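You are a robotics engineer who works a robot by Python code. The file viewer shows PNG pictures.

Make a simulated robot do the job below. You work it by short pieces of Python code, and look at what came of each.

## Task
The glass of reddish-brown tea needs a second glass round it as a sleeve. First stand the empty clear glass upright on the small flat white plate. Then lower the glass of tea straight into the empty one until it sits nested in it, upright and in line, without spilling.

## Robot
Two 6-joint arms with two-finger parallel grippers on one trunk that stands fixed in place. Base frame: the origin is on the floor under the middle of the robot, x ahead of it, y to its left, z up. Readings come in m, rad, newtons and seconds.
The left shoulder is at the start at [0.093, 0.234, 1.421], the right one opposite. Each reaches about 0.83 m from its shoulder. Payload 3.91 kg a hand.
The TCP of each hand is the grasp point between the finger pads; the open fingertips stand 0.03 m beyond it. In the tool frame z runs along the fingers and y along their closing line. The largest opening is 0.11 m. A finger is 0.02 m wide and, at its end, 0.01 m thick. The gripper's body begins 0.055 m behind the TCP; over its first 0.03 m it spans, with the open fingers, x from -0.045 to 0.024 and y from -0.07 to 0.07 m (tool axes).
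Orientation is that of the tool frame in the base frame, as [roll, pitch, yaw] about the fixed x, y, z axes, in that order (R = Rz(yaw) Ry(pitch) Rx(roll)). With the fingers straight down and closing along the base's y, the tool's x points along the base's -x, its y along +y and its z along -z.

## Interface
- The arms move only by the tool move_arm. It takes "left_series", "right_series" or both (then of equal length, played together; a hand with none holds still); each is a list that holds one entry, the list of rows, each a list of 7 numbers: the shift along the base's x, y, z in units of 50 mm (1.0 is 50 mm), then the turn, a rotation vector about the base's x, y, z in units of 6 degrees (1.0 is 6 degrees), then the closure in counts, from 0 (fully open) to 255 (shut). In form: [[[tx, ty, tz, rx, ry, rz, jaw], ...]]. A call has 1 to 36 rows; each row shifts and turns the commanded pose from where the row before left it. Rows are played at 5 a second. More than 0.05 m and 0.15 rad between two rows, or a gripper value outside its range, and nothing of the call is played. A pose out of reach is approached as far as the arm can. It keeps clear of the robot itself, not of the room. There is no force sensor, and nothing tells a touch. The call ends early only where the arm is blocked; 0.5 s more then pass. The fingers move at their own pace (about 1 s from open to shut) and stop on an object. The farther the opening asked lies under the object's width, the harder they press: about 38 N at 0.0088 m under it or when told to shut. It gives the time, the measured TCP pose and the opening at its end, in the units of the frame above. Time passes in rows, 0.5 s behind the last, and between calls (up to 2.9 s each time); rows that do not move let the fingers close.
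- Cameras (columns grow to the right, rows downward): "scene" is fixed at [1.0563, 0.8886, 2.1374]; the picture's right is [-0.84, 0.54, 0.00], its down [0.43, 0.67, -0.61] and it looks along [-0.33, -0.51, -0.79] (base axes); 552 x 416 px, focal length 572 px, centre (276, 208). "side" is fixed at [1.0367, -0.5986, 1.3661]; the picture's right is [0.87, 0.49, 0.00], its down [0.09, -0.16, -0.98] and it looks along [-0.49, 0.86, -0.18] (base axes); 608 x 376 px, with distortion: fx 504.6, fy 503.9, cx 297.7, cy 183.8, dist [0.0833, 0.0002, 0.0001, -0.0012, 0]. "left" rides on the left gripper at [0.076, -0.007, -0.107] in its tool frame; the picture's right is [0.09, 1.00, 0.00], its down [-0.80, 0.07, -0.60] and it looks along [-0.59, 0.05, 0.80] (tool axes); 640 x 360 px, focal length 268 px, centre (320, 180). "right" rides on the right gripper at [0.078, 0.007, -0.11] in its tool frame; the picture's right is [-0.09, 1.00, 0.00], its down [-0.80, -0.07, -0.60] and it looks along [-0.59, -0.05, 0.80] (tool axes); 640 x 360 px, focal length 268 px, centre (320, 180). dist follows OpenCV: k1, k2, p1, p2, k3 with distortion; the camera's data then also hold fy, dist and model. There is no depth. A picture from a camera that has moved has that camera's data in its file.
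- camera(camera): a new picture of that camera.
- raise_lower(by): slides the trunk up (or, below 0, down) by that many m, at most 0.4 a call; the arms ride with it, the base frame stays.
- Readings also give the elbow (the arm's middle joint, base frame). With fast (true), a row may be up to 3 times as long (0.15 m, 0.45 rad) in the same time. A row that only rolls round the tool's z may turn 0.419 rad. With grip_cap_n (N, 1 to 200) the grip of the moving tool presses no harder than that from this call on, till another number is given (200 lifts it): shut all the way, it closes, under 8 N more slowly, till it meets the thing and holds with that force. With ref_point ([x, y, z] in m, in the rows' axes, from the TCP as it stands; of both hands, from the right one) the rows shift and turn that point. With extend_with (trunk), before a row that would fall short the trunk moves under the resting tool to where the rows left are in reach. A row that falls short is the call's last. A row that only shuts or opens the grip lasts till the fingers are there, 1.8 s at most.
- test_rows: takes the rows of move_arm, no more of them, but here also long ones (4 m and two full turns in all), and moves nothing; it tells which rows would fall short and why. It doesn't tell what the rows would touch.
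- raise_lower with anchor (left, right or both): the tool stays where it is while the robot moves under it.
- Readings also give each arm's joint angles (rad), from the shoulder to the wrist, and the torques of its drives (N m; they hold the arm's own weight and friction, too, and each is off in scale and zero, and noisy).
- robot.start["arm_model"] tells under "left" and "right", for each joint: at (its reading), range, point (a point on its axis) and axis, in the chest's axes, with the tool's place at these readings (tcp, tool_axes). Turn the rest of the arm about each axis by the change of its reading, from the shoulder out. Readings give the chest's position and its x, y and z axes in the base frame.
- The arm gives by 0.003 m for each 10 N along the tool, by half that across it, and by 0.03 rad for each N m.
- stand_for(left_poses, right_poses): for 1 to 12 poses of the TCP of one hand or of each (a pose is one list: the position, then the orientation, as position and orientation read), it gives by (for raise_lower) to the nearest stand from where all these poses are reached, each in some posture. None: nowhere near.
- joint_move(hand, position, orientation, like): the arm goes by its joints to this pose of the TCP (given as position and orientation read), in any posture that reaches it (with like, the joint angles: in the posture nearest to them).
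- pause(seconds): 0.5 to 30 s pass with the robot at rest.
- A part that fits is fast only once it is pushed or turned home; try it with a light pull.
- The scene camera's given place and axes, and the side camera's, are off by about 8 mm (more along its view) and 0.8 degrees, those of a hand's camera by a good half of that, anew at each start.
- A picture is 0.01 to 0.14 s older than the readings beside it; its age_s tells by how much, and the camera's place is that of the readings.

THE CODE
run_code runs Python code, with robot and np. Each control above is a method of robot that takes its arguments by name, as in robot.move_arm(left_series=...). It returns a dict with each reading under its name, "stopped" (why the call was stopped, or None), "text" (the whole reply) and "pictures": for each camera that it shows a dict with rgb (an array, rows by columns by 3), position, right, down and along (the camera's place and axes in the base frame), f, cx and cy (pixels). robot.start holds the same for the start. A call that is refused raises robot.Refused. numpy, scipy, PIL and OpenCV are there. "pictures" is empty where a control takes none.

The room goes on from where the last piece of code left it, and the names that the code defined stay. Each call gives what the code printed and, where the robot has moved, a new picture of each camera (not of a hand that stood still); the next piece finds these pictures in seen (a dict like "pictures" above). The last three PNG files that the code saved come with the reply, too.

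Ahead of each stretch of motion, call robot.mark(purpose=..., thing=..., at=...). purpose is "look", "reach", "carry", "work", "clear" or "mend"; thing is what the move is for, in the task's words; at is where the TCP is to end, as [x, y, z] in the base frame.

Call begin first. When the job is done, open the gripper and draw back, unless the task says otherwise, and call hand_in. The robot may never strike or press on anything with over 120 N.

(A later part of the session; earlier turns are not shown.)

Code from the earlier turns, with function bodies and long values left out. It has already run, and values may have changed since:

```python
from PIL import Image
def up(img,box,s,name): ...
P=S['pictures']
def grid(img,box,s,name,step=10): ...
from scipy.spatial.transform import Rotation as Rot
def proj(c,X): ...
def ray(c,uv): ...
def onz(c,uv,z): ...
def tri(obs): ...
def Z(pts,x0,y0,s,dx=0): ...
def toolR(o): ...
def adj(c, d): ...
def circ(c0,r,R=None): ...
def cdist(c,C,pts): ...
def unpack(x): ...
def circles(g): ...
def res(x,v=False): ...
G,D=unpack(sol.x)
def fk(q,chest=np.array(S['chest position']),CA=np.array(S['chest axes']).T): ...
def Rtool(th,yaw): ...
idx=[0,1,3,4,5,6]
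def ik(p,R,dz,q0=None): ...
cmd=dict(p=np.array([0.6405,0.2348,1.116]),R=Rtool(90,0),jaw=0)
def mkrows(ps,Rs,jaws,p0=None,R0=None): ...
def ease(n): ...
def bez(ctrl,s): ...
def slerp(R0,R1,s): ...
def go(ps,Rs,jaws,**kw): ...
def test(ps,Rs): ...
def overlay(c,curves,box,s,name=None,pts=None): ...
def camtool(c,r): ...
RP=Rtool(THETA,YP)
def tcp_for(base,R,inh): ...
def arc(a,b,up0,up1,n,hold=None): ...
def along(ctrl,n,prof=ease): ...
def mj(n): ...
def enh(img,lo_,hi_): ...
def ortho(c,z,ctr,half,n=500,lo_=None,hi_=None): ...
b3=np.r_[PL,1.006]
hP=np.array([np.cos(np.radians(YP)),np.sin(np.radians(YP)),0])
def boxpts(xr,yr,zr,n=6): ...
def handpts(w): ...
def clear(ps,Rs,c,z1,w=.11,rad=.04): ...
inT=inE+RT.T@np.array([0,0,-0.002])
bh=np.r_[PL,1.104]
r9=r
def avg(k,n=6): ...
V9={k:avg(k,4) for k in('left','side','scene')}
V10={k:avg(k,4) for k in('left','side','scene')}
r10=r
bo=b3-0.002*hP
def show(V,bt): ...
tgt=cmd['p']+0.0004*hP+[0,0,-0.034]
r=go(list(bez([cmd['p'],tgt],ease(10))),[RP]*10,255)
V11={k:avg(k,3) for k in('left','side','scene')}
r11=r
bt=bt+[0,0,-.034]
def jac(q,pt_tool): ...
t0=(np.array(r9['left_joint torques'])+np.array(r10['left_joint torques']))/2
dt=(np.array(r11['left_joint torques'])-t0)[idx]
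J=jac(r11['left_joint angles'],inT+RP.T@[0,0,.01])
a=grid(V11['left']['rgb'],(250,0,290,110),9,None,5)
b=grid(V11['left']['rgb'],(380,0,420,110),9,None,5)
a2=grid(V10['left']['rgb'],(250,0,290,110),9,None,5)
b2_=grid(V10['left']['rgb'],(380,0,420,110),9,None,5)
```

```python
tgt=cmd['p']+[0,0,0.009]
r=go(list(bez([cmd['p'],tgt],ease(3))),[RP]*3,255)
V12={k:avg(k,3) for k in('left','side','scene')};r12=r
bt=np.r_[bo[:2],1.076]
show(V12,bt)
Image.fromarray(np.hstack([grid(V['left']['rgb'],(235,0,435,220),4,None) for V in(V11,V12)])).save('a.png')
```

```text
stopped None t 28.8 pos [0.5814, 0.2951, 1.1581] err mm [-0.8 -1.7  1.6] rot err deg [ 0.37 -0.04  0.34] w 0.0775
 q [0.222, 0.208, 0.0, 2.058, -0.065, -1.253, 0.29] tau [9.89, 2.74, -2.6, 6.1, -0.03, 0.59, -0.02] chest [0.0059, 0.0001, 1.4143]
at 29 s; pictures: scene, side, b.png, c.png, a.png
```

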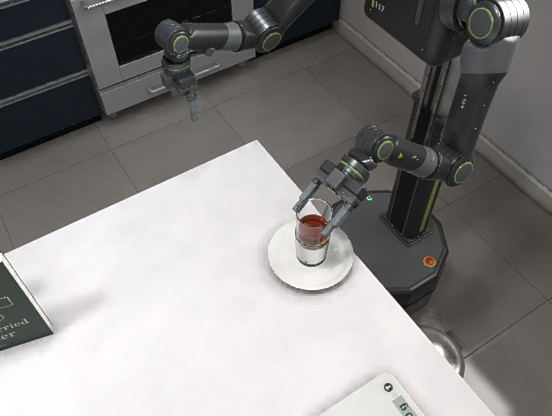

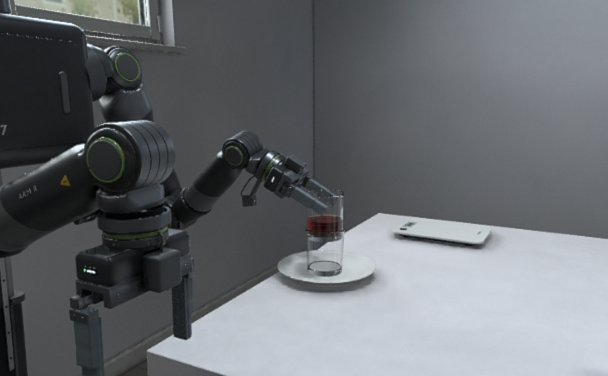

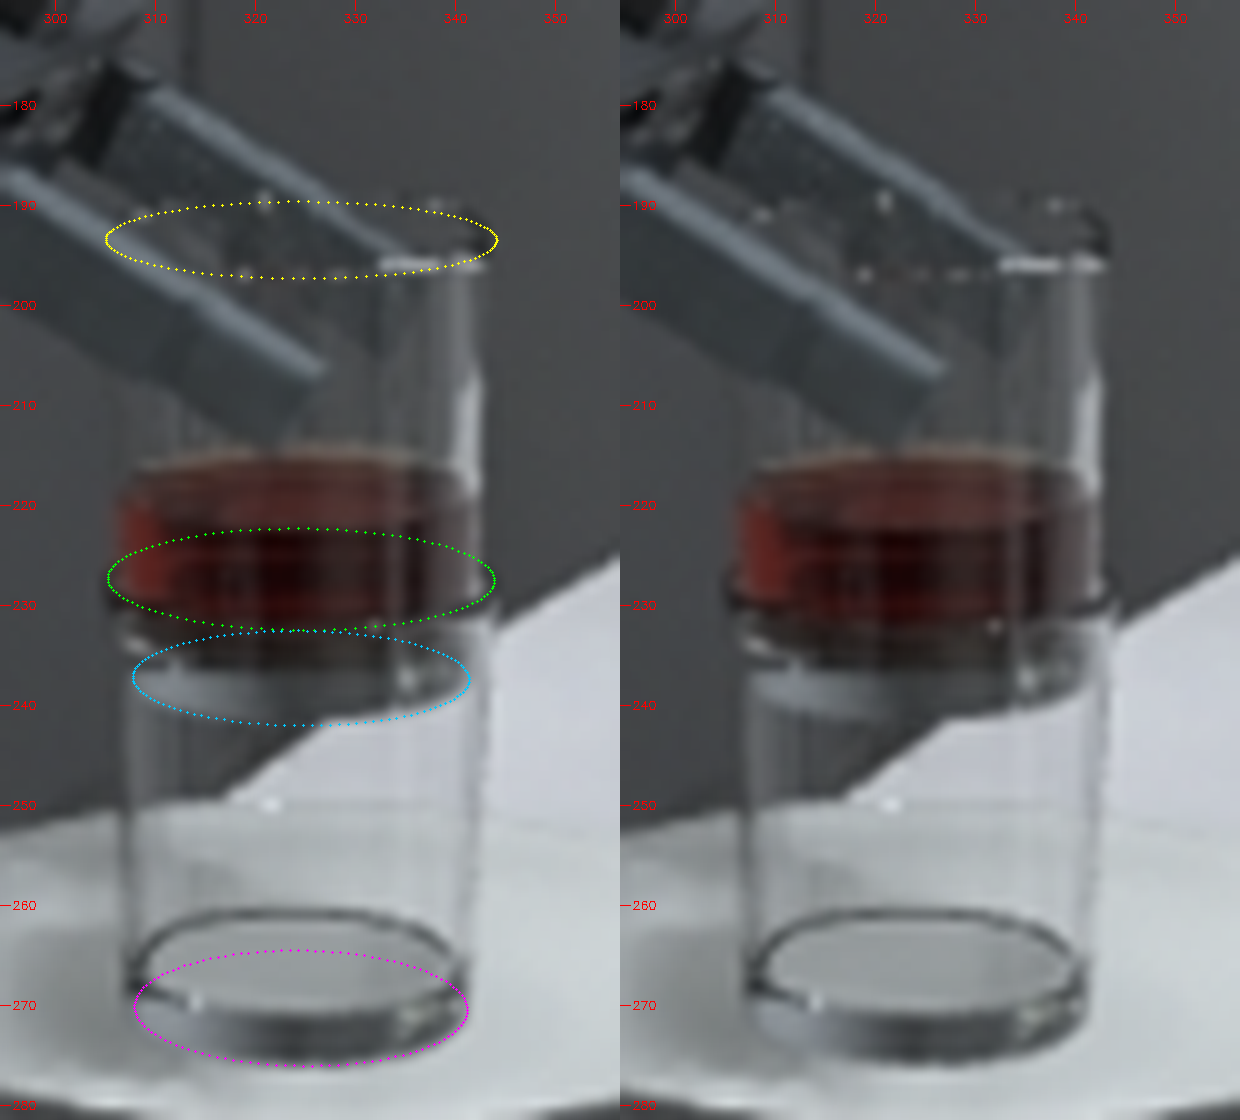

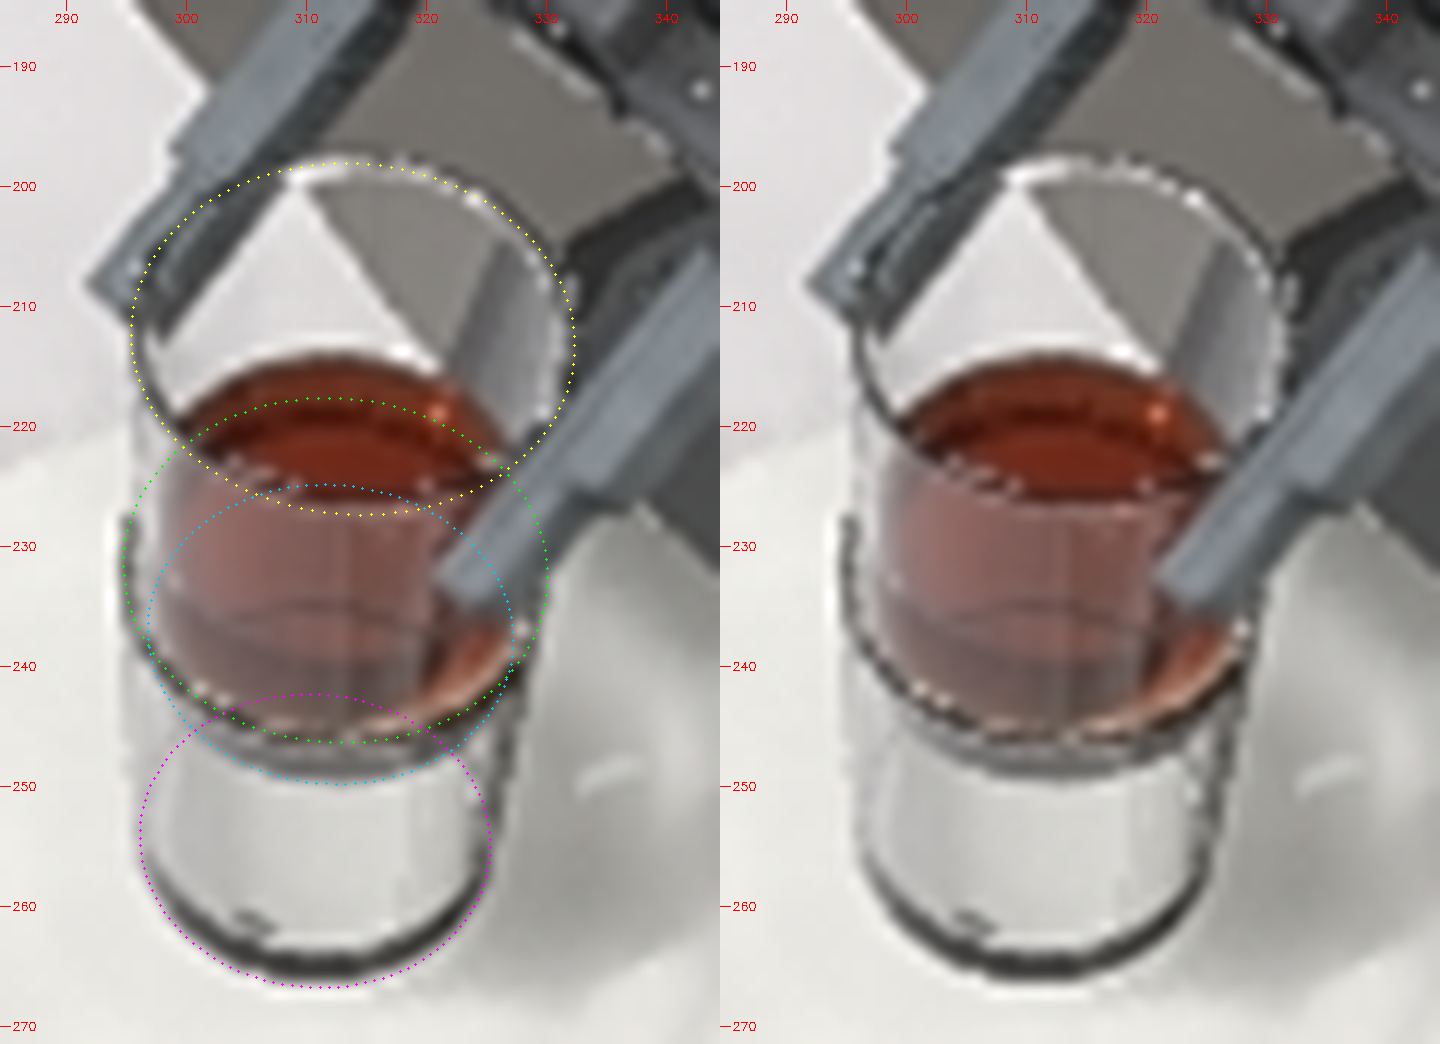

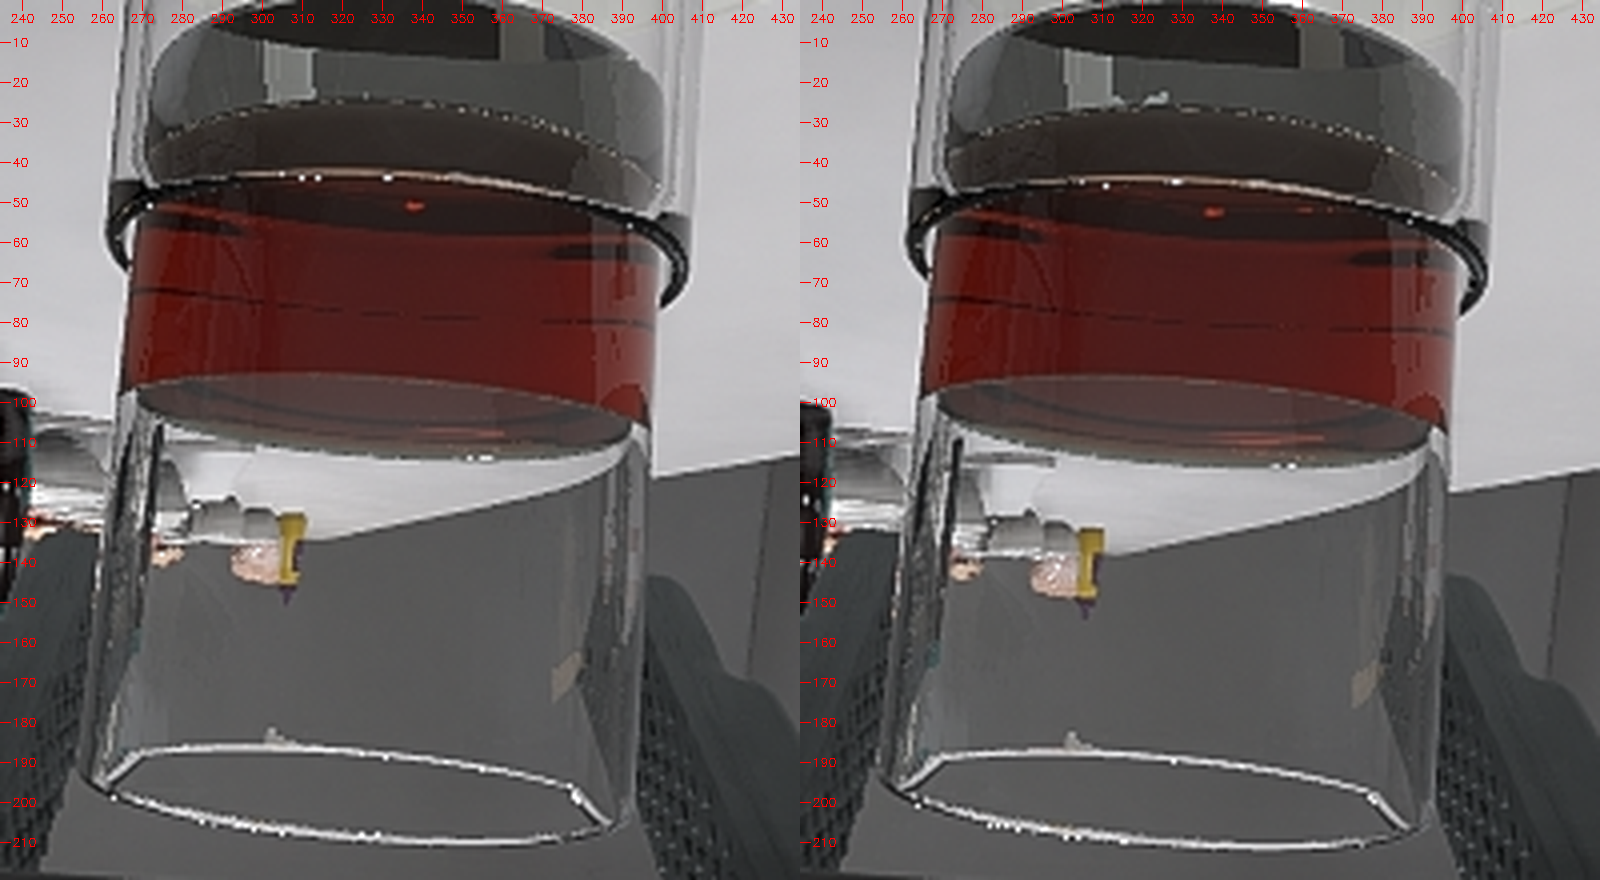

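```python
out=cmd['p']-0.11*hP+[0,0,0.05]
robot.mark(purpose="clear",thing="glass of tea",at=[float(v) for v in out])
r=go([cmd['p']],[RP],0)
V13={k:avg(k,3) for k in('left','side','scene')};r13=r
show(V13,bt)
Image.fromarray(np.hstack([grid(V['left']['rgb'],(235,0,435,220),4,None) for V in(V12,V13)])).save('a.png')
```

```text
stopped None t 29.7 pos [0.5817, 0.2958, 1.1574] err mm [-0.5 -1.   0.9] rot err deg [0.27 0.06 0.14] w 0.1099
 q [0.222, 0.211, 0.0, 2.054, -0.054, -1.251, 0.29] tau [9.67, 2.54, -2.44, 7.13, 0.0, 0.74, -0.1] chest [0.0064, 0.0002, 1.4145]
at 30 s; pictures: scene, left, side, b.png, c.png, a.png
```

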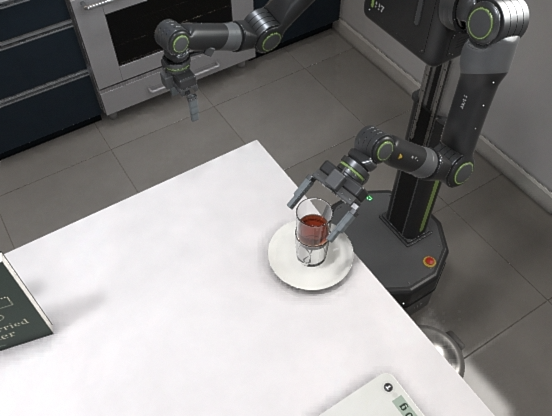

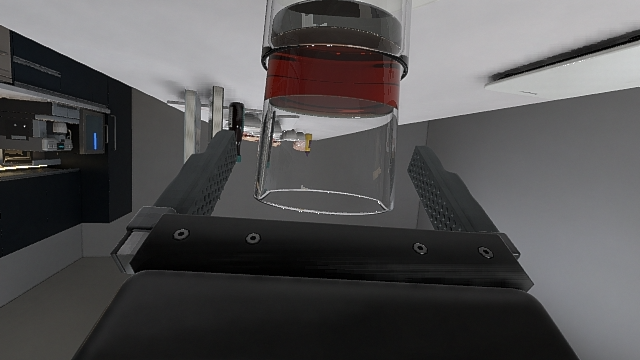

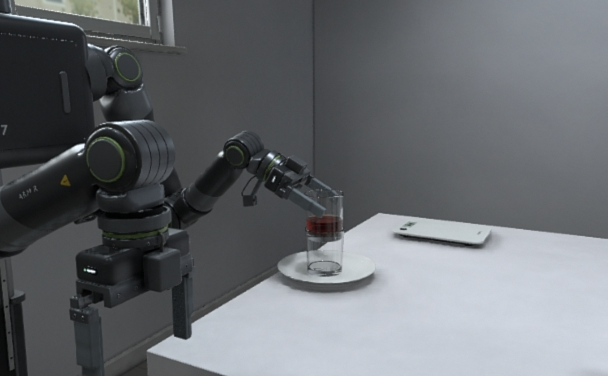

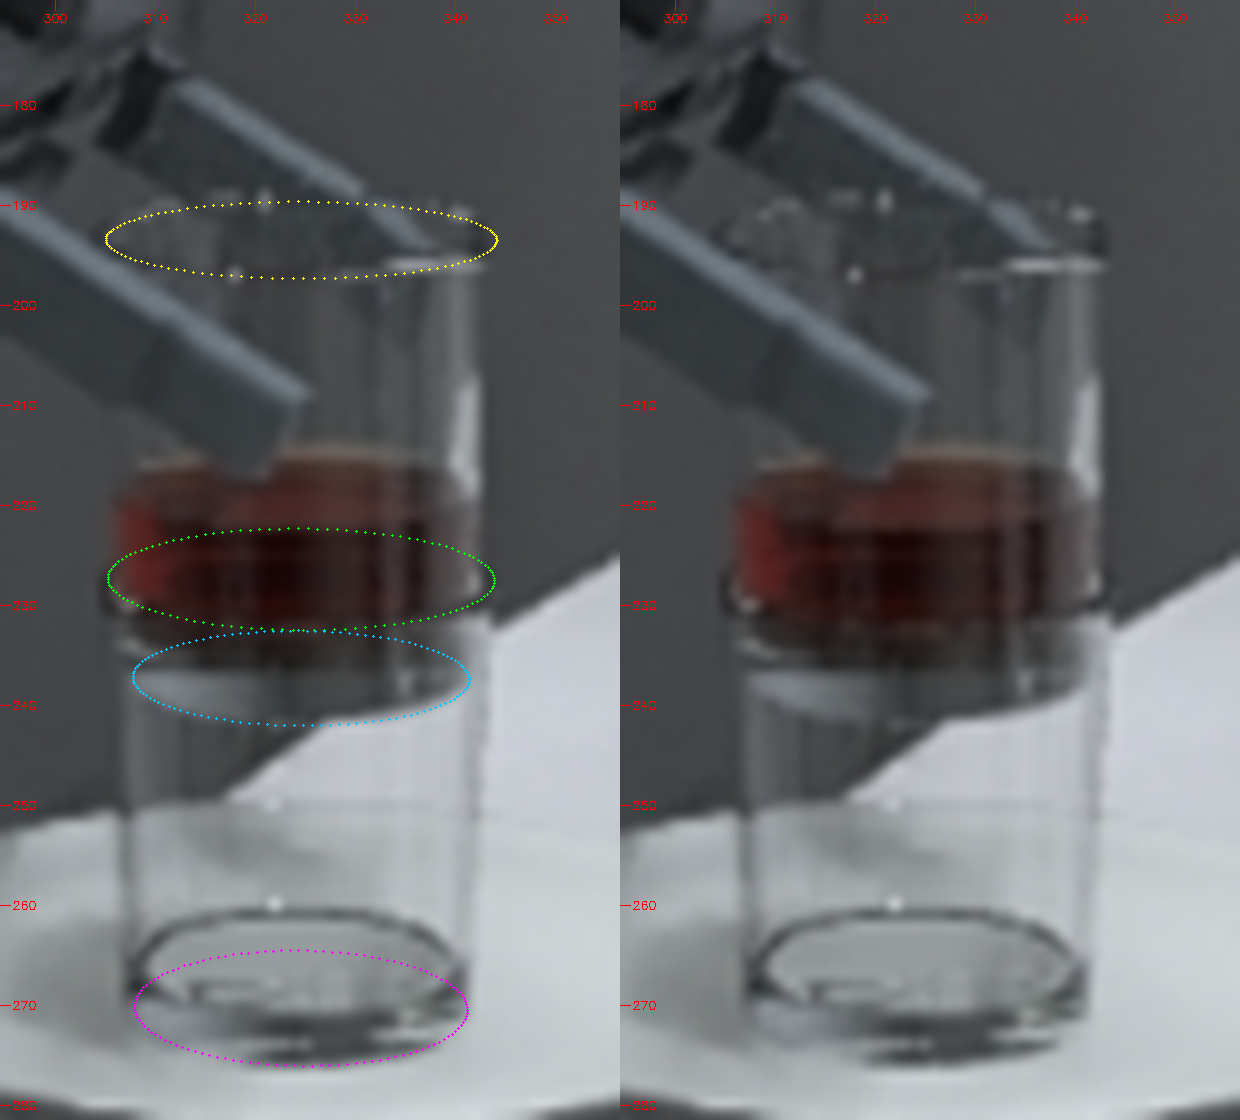

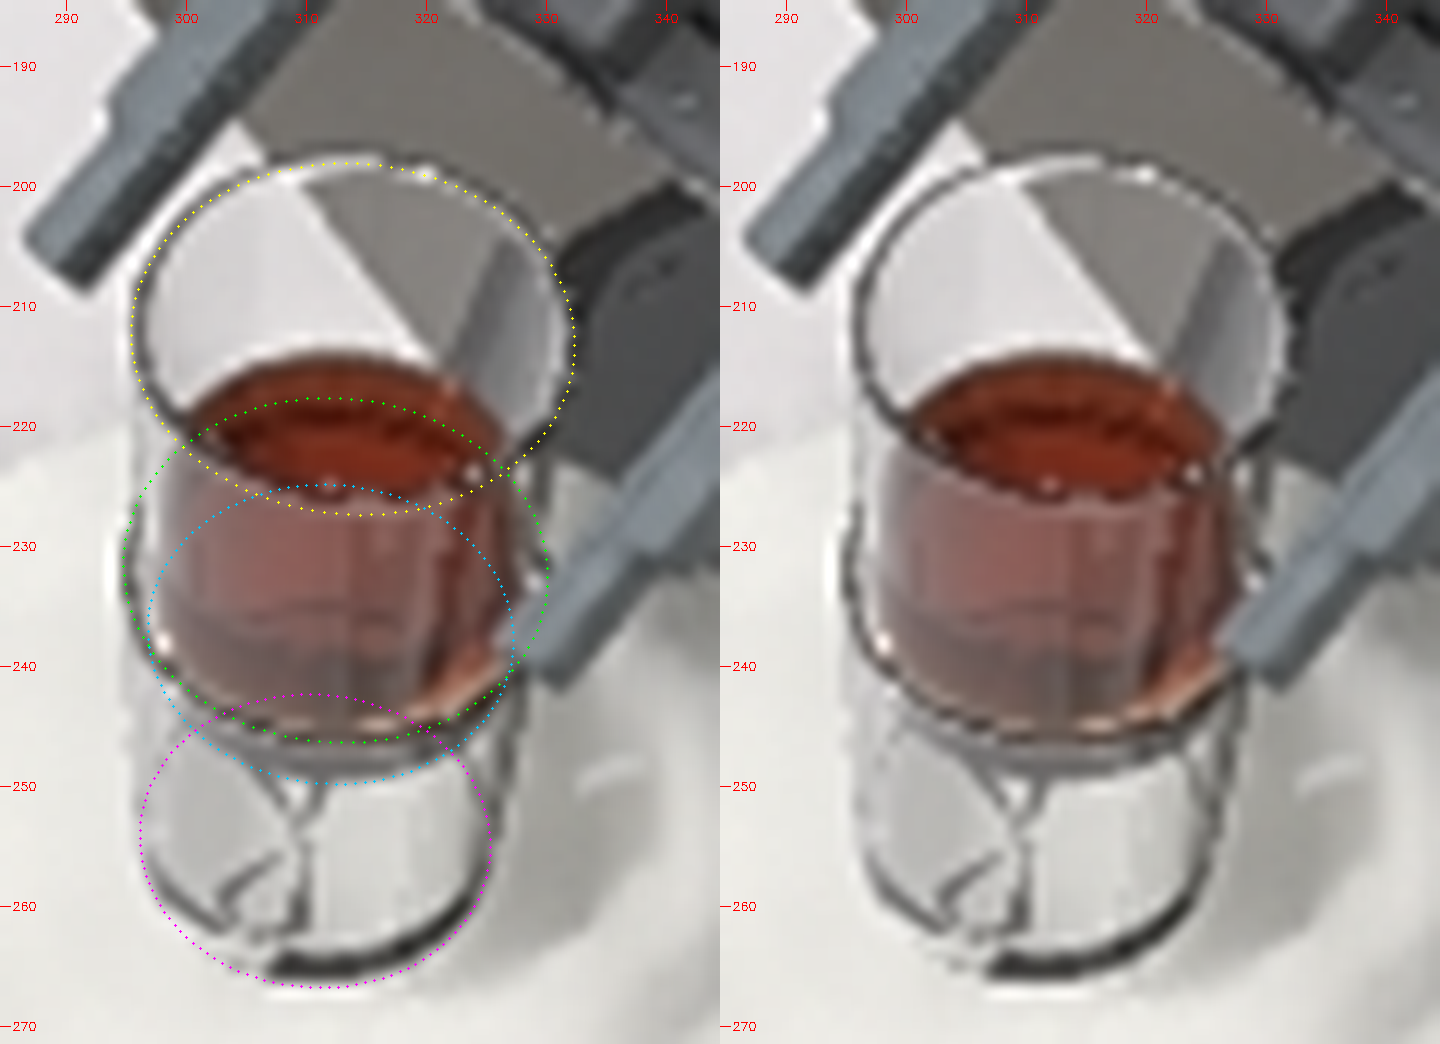

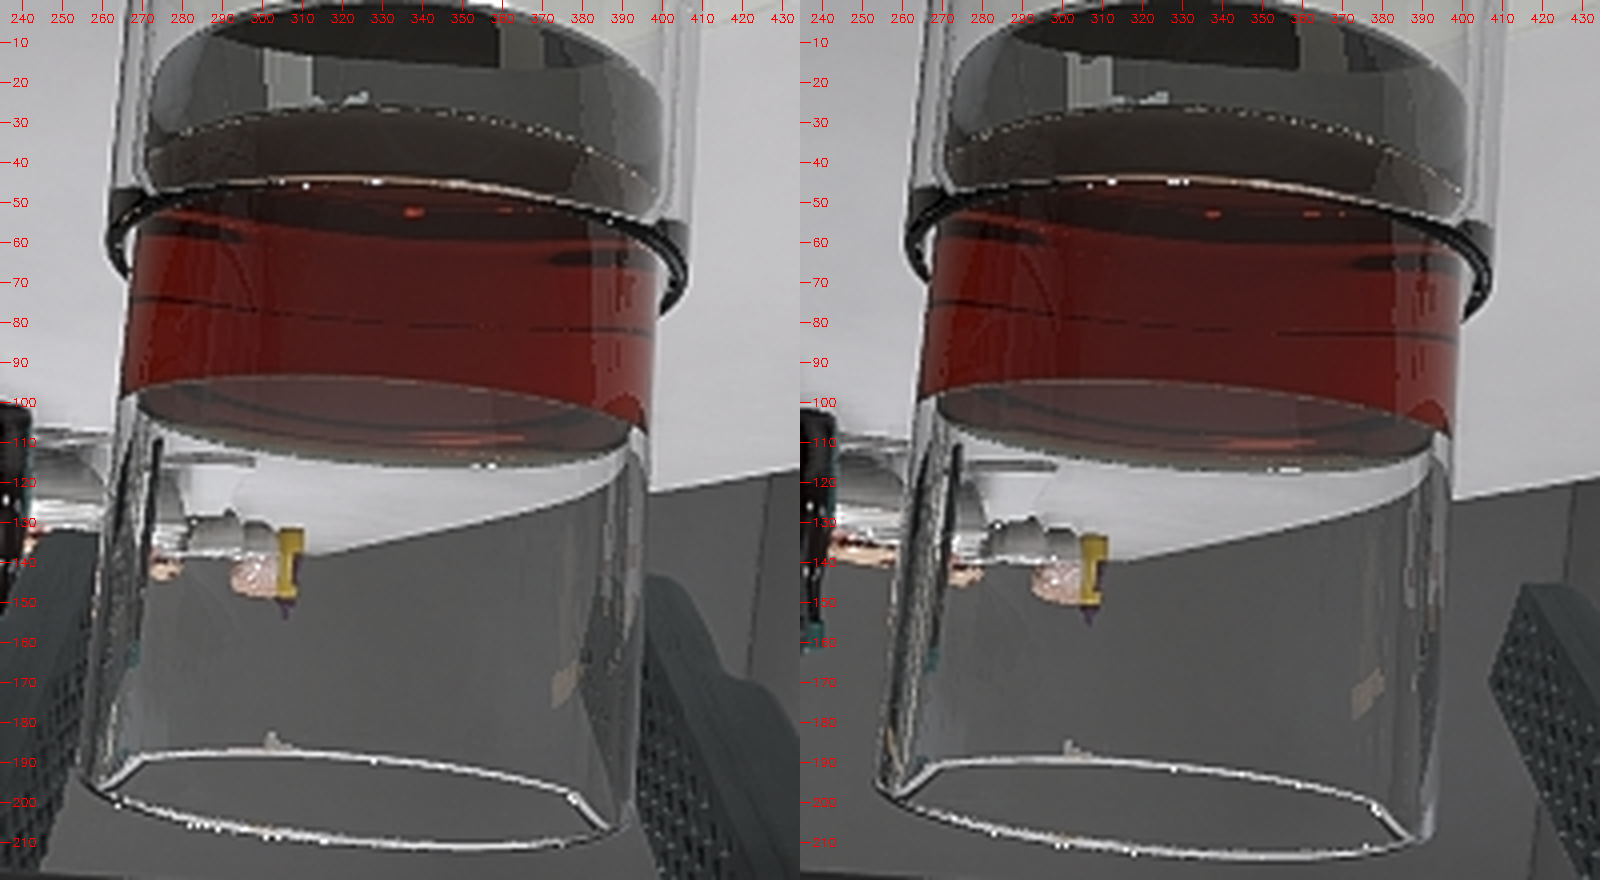

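```python
out=cmd['p']-0.115*hP+[0,0,0.07]
ps=list(bez([cmd['p'],out],ease(7)));Rs=[RP]*7
tt=robot.test_rows(left_series=[mkrows(ps,Rs,[0]*7)])['text'];print(tt,clear(ps,Rs,bo[:2],1.168))
assert 'every row is in reach' in tt
robot.mark(purpose="clear",thing="glass of tea",at=[float(v) for v in out])
r=go(ps,Rs,0)
V14={k:avg(k,3) for k in('left','side','scene')}
show(V14,bt)
Image.fromarray(np.hstack([grid(V['scene']['rgb'],(0,130,552,416),1,None,50) for V in(P,V14)])).save('a.png')
```

```text
every row is in reach [15. 15. 21. 40. 61. 78. 85.]
stopped None t 31.7 pos [0.4701, 0.2769, 1.2255] err mm [ 1.2  0.  -1. ] rot err deg [0.27 0.06 0.14] w 0.1099
 q [0.152, 0.162, 0.0, 2.522, -0.08, -1.646, 0.227] tau [7.81, 1.35, -2.92, 4.91, -0.13, 0.79, -0.19] chest [0.006, 0.0002, 1.4145]
at 32 s; pictures: scene, left, side, b.png, c.png, a.png
```

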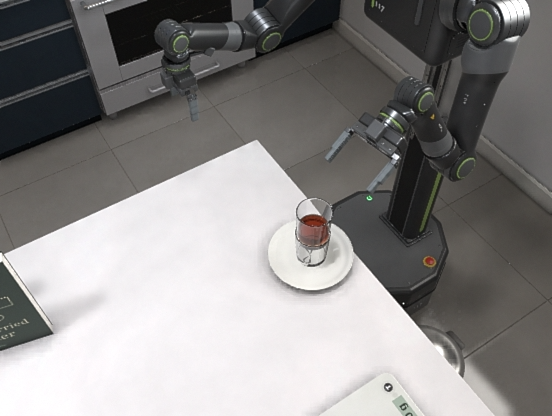

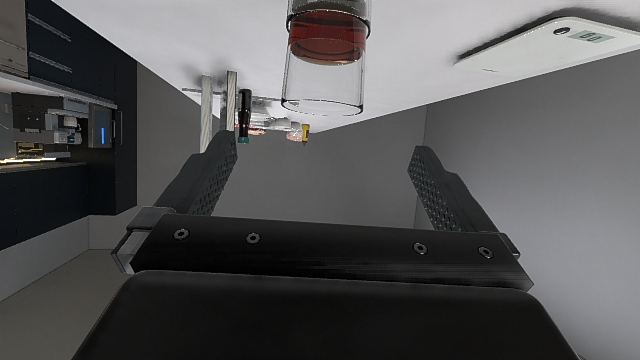

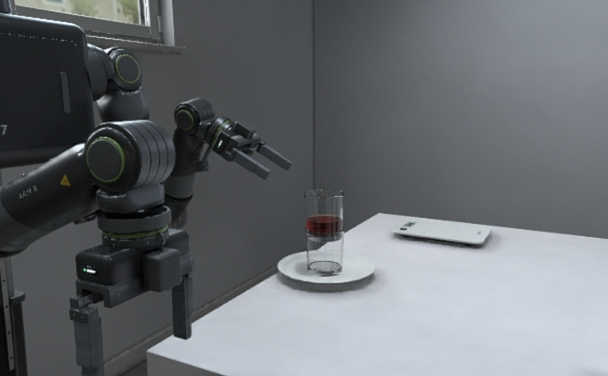

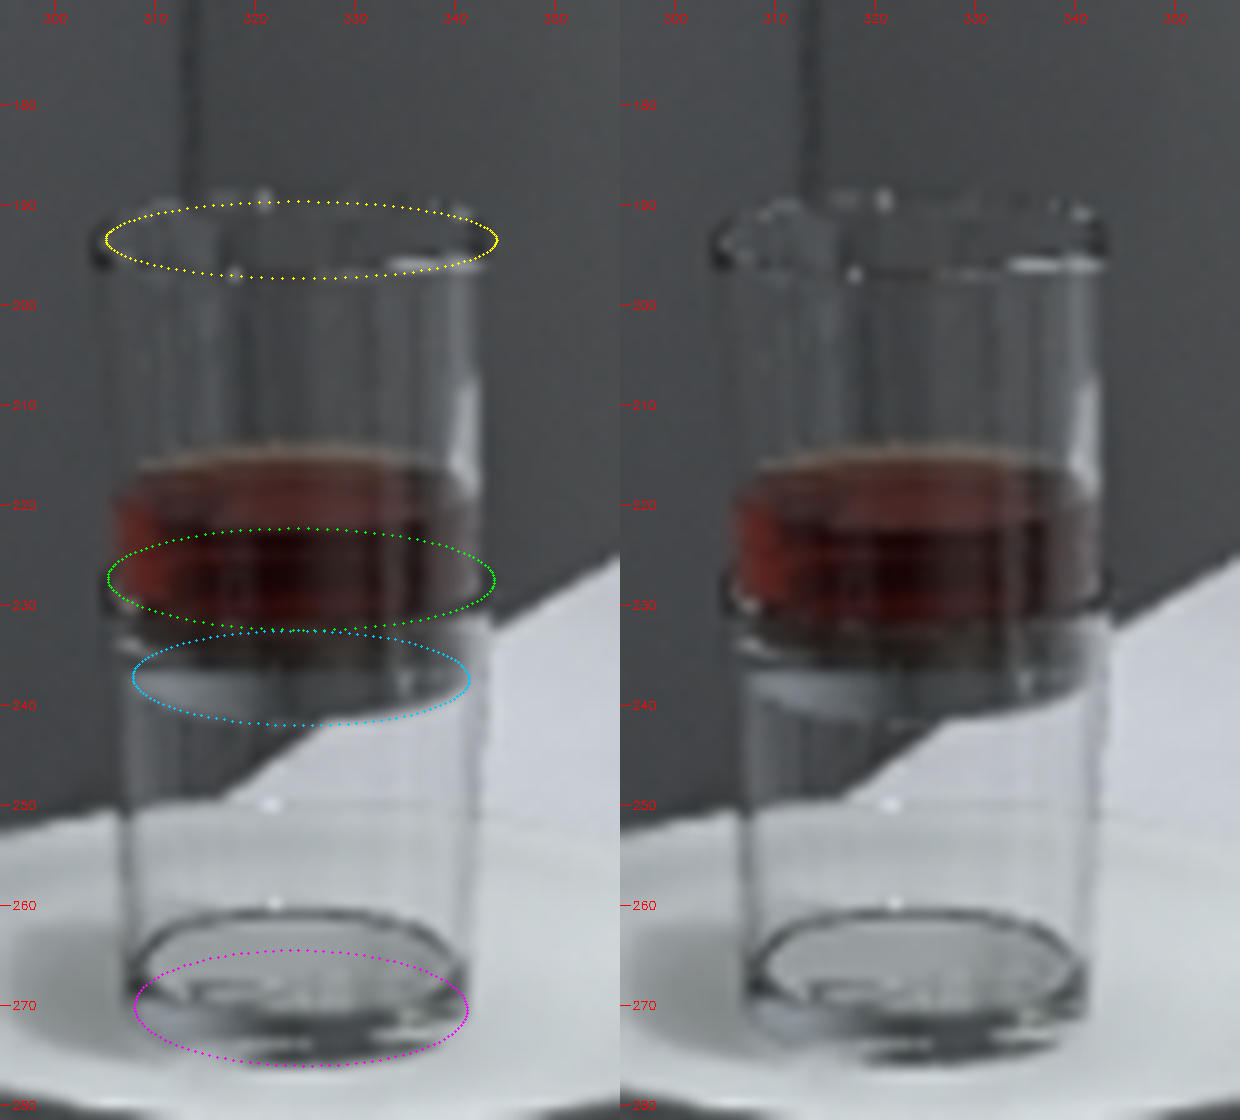

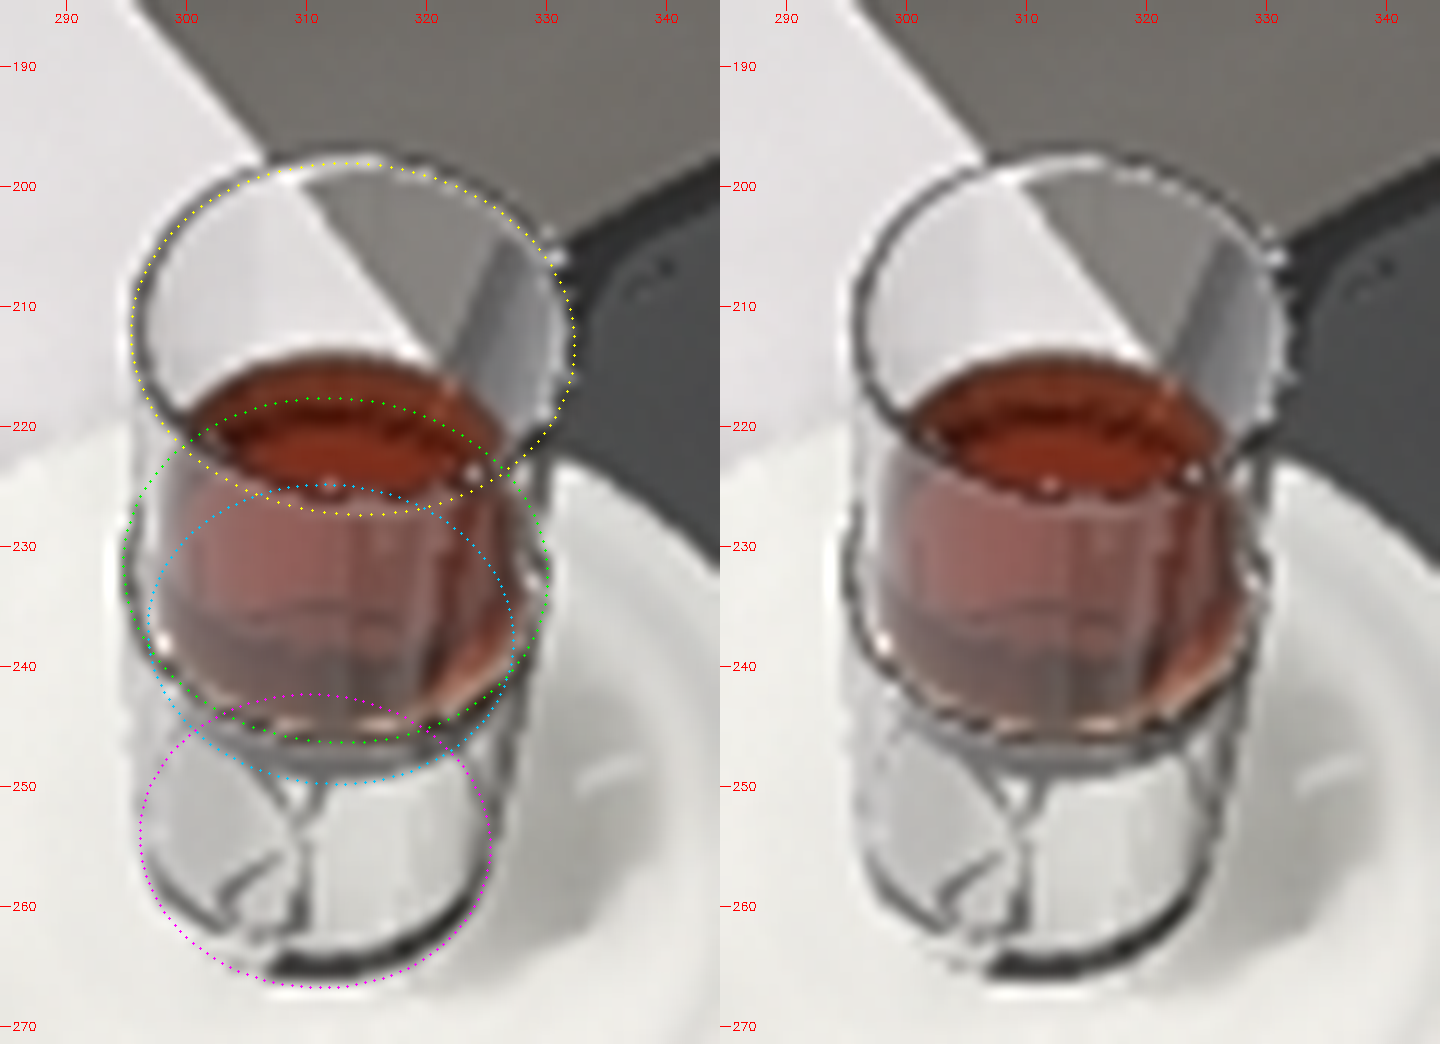

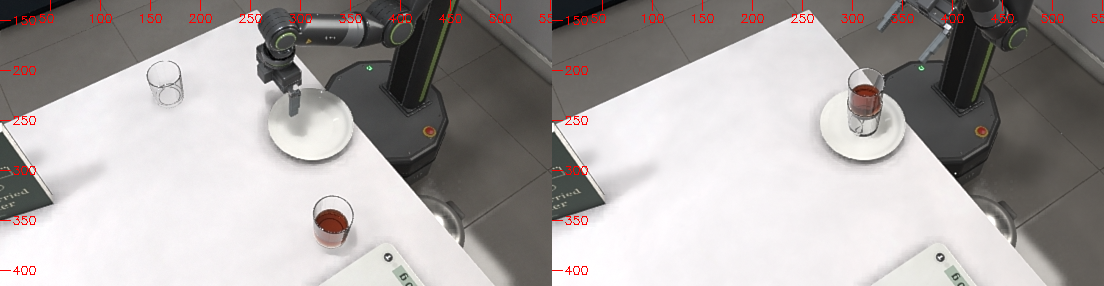

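Request:
hand_in()

```text
Handed in.
```

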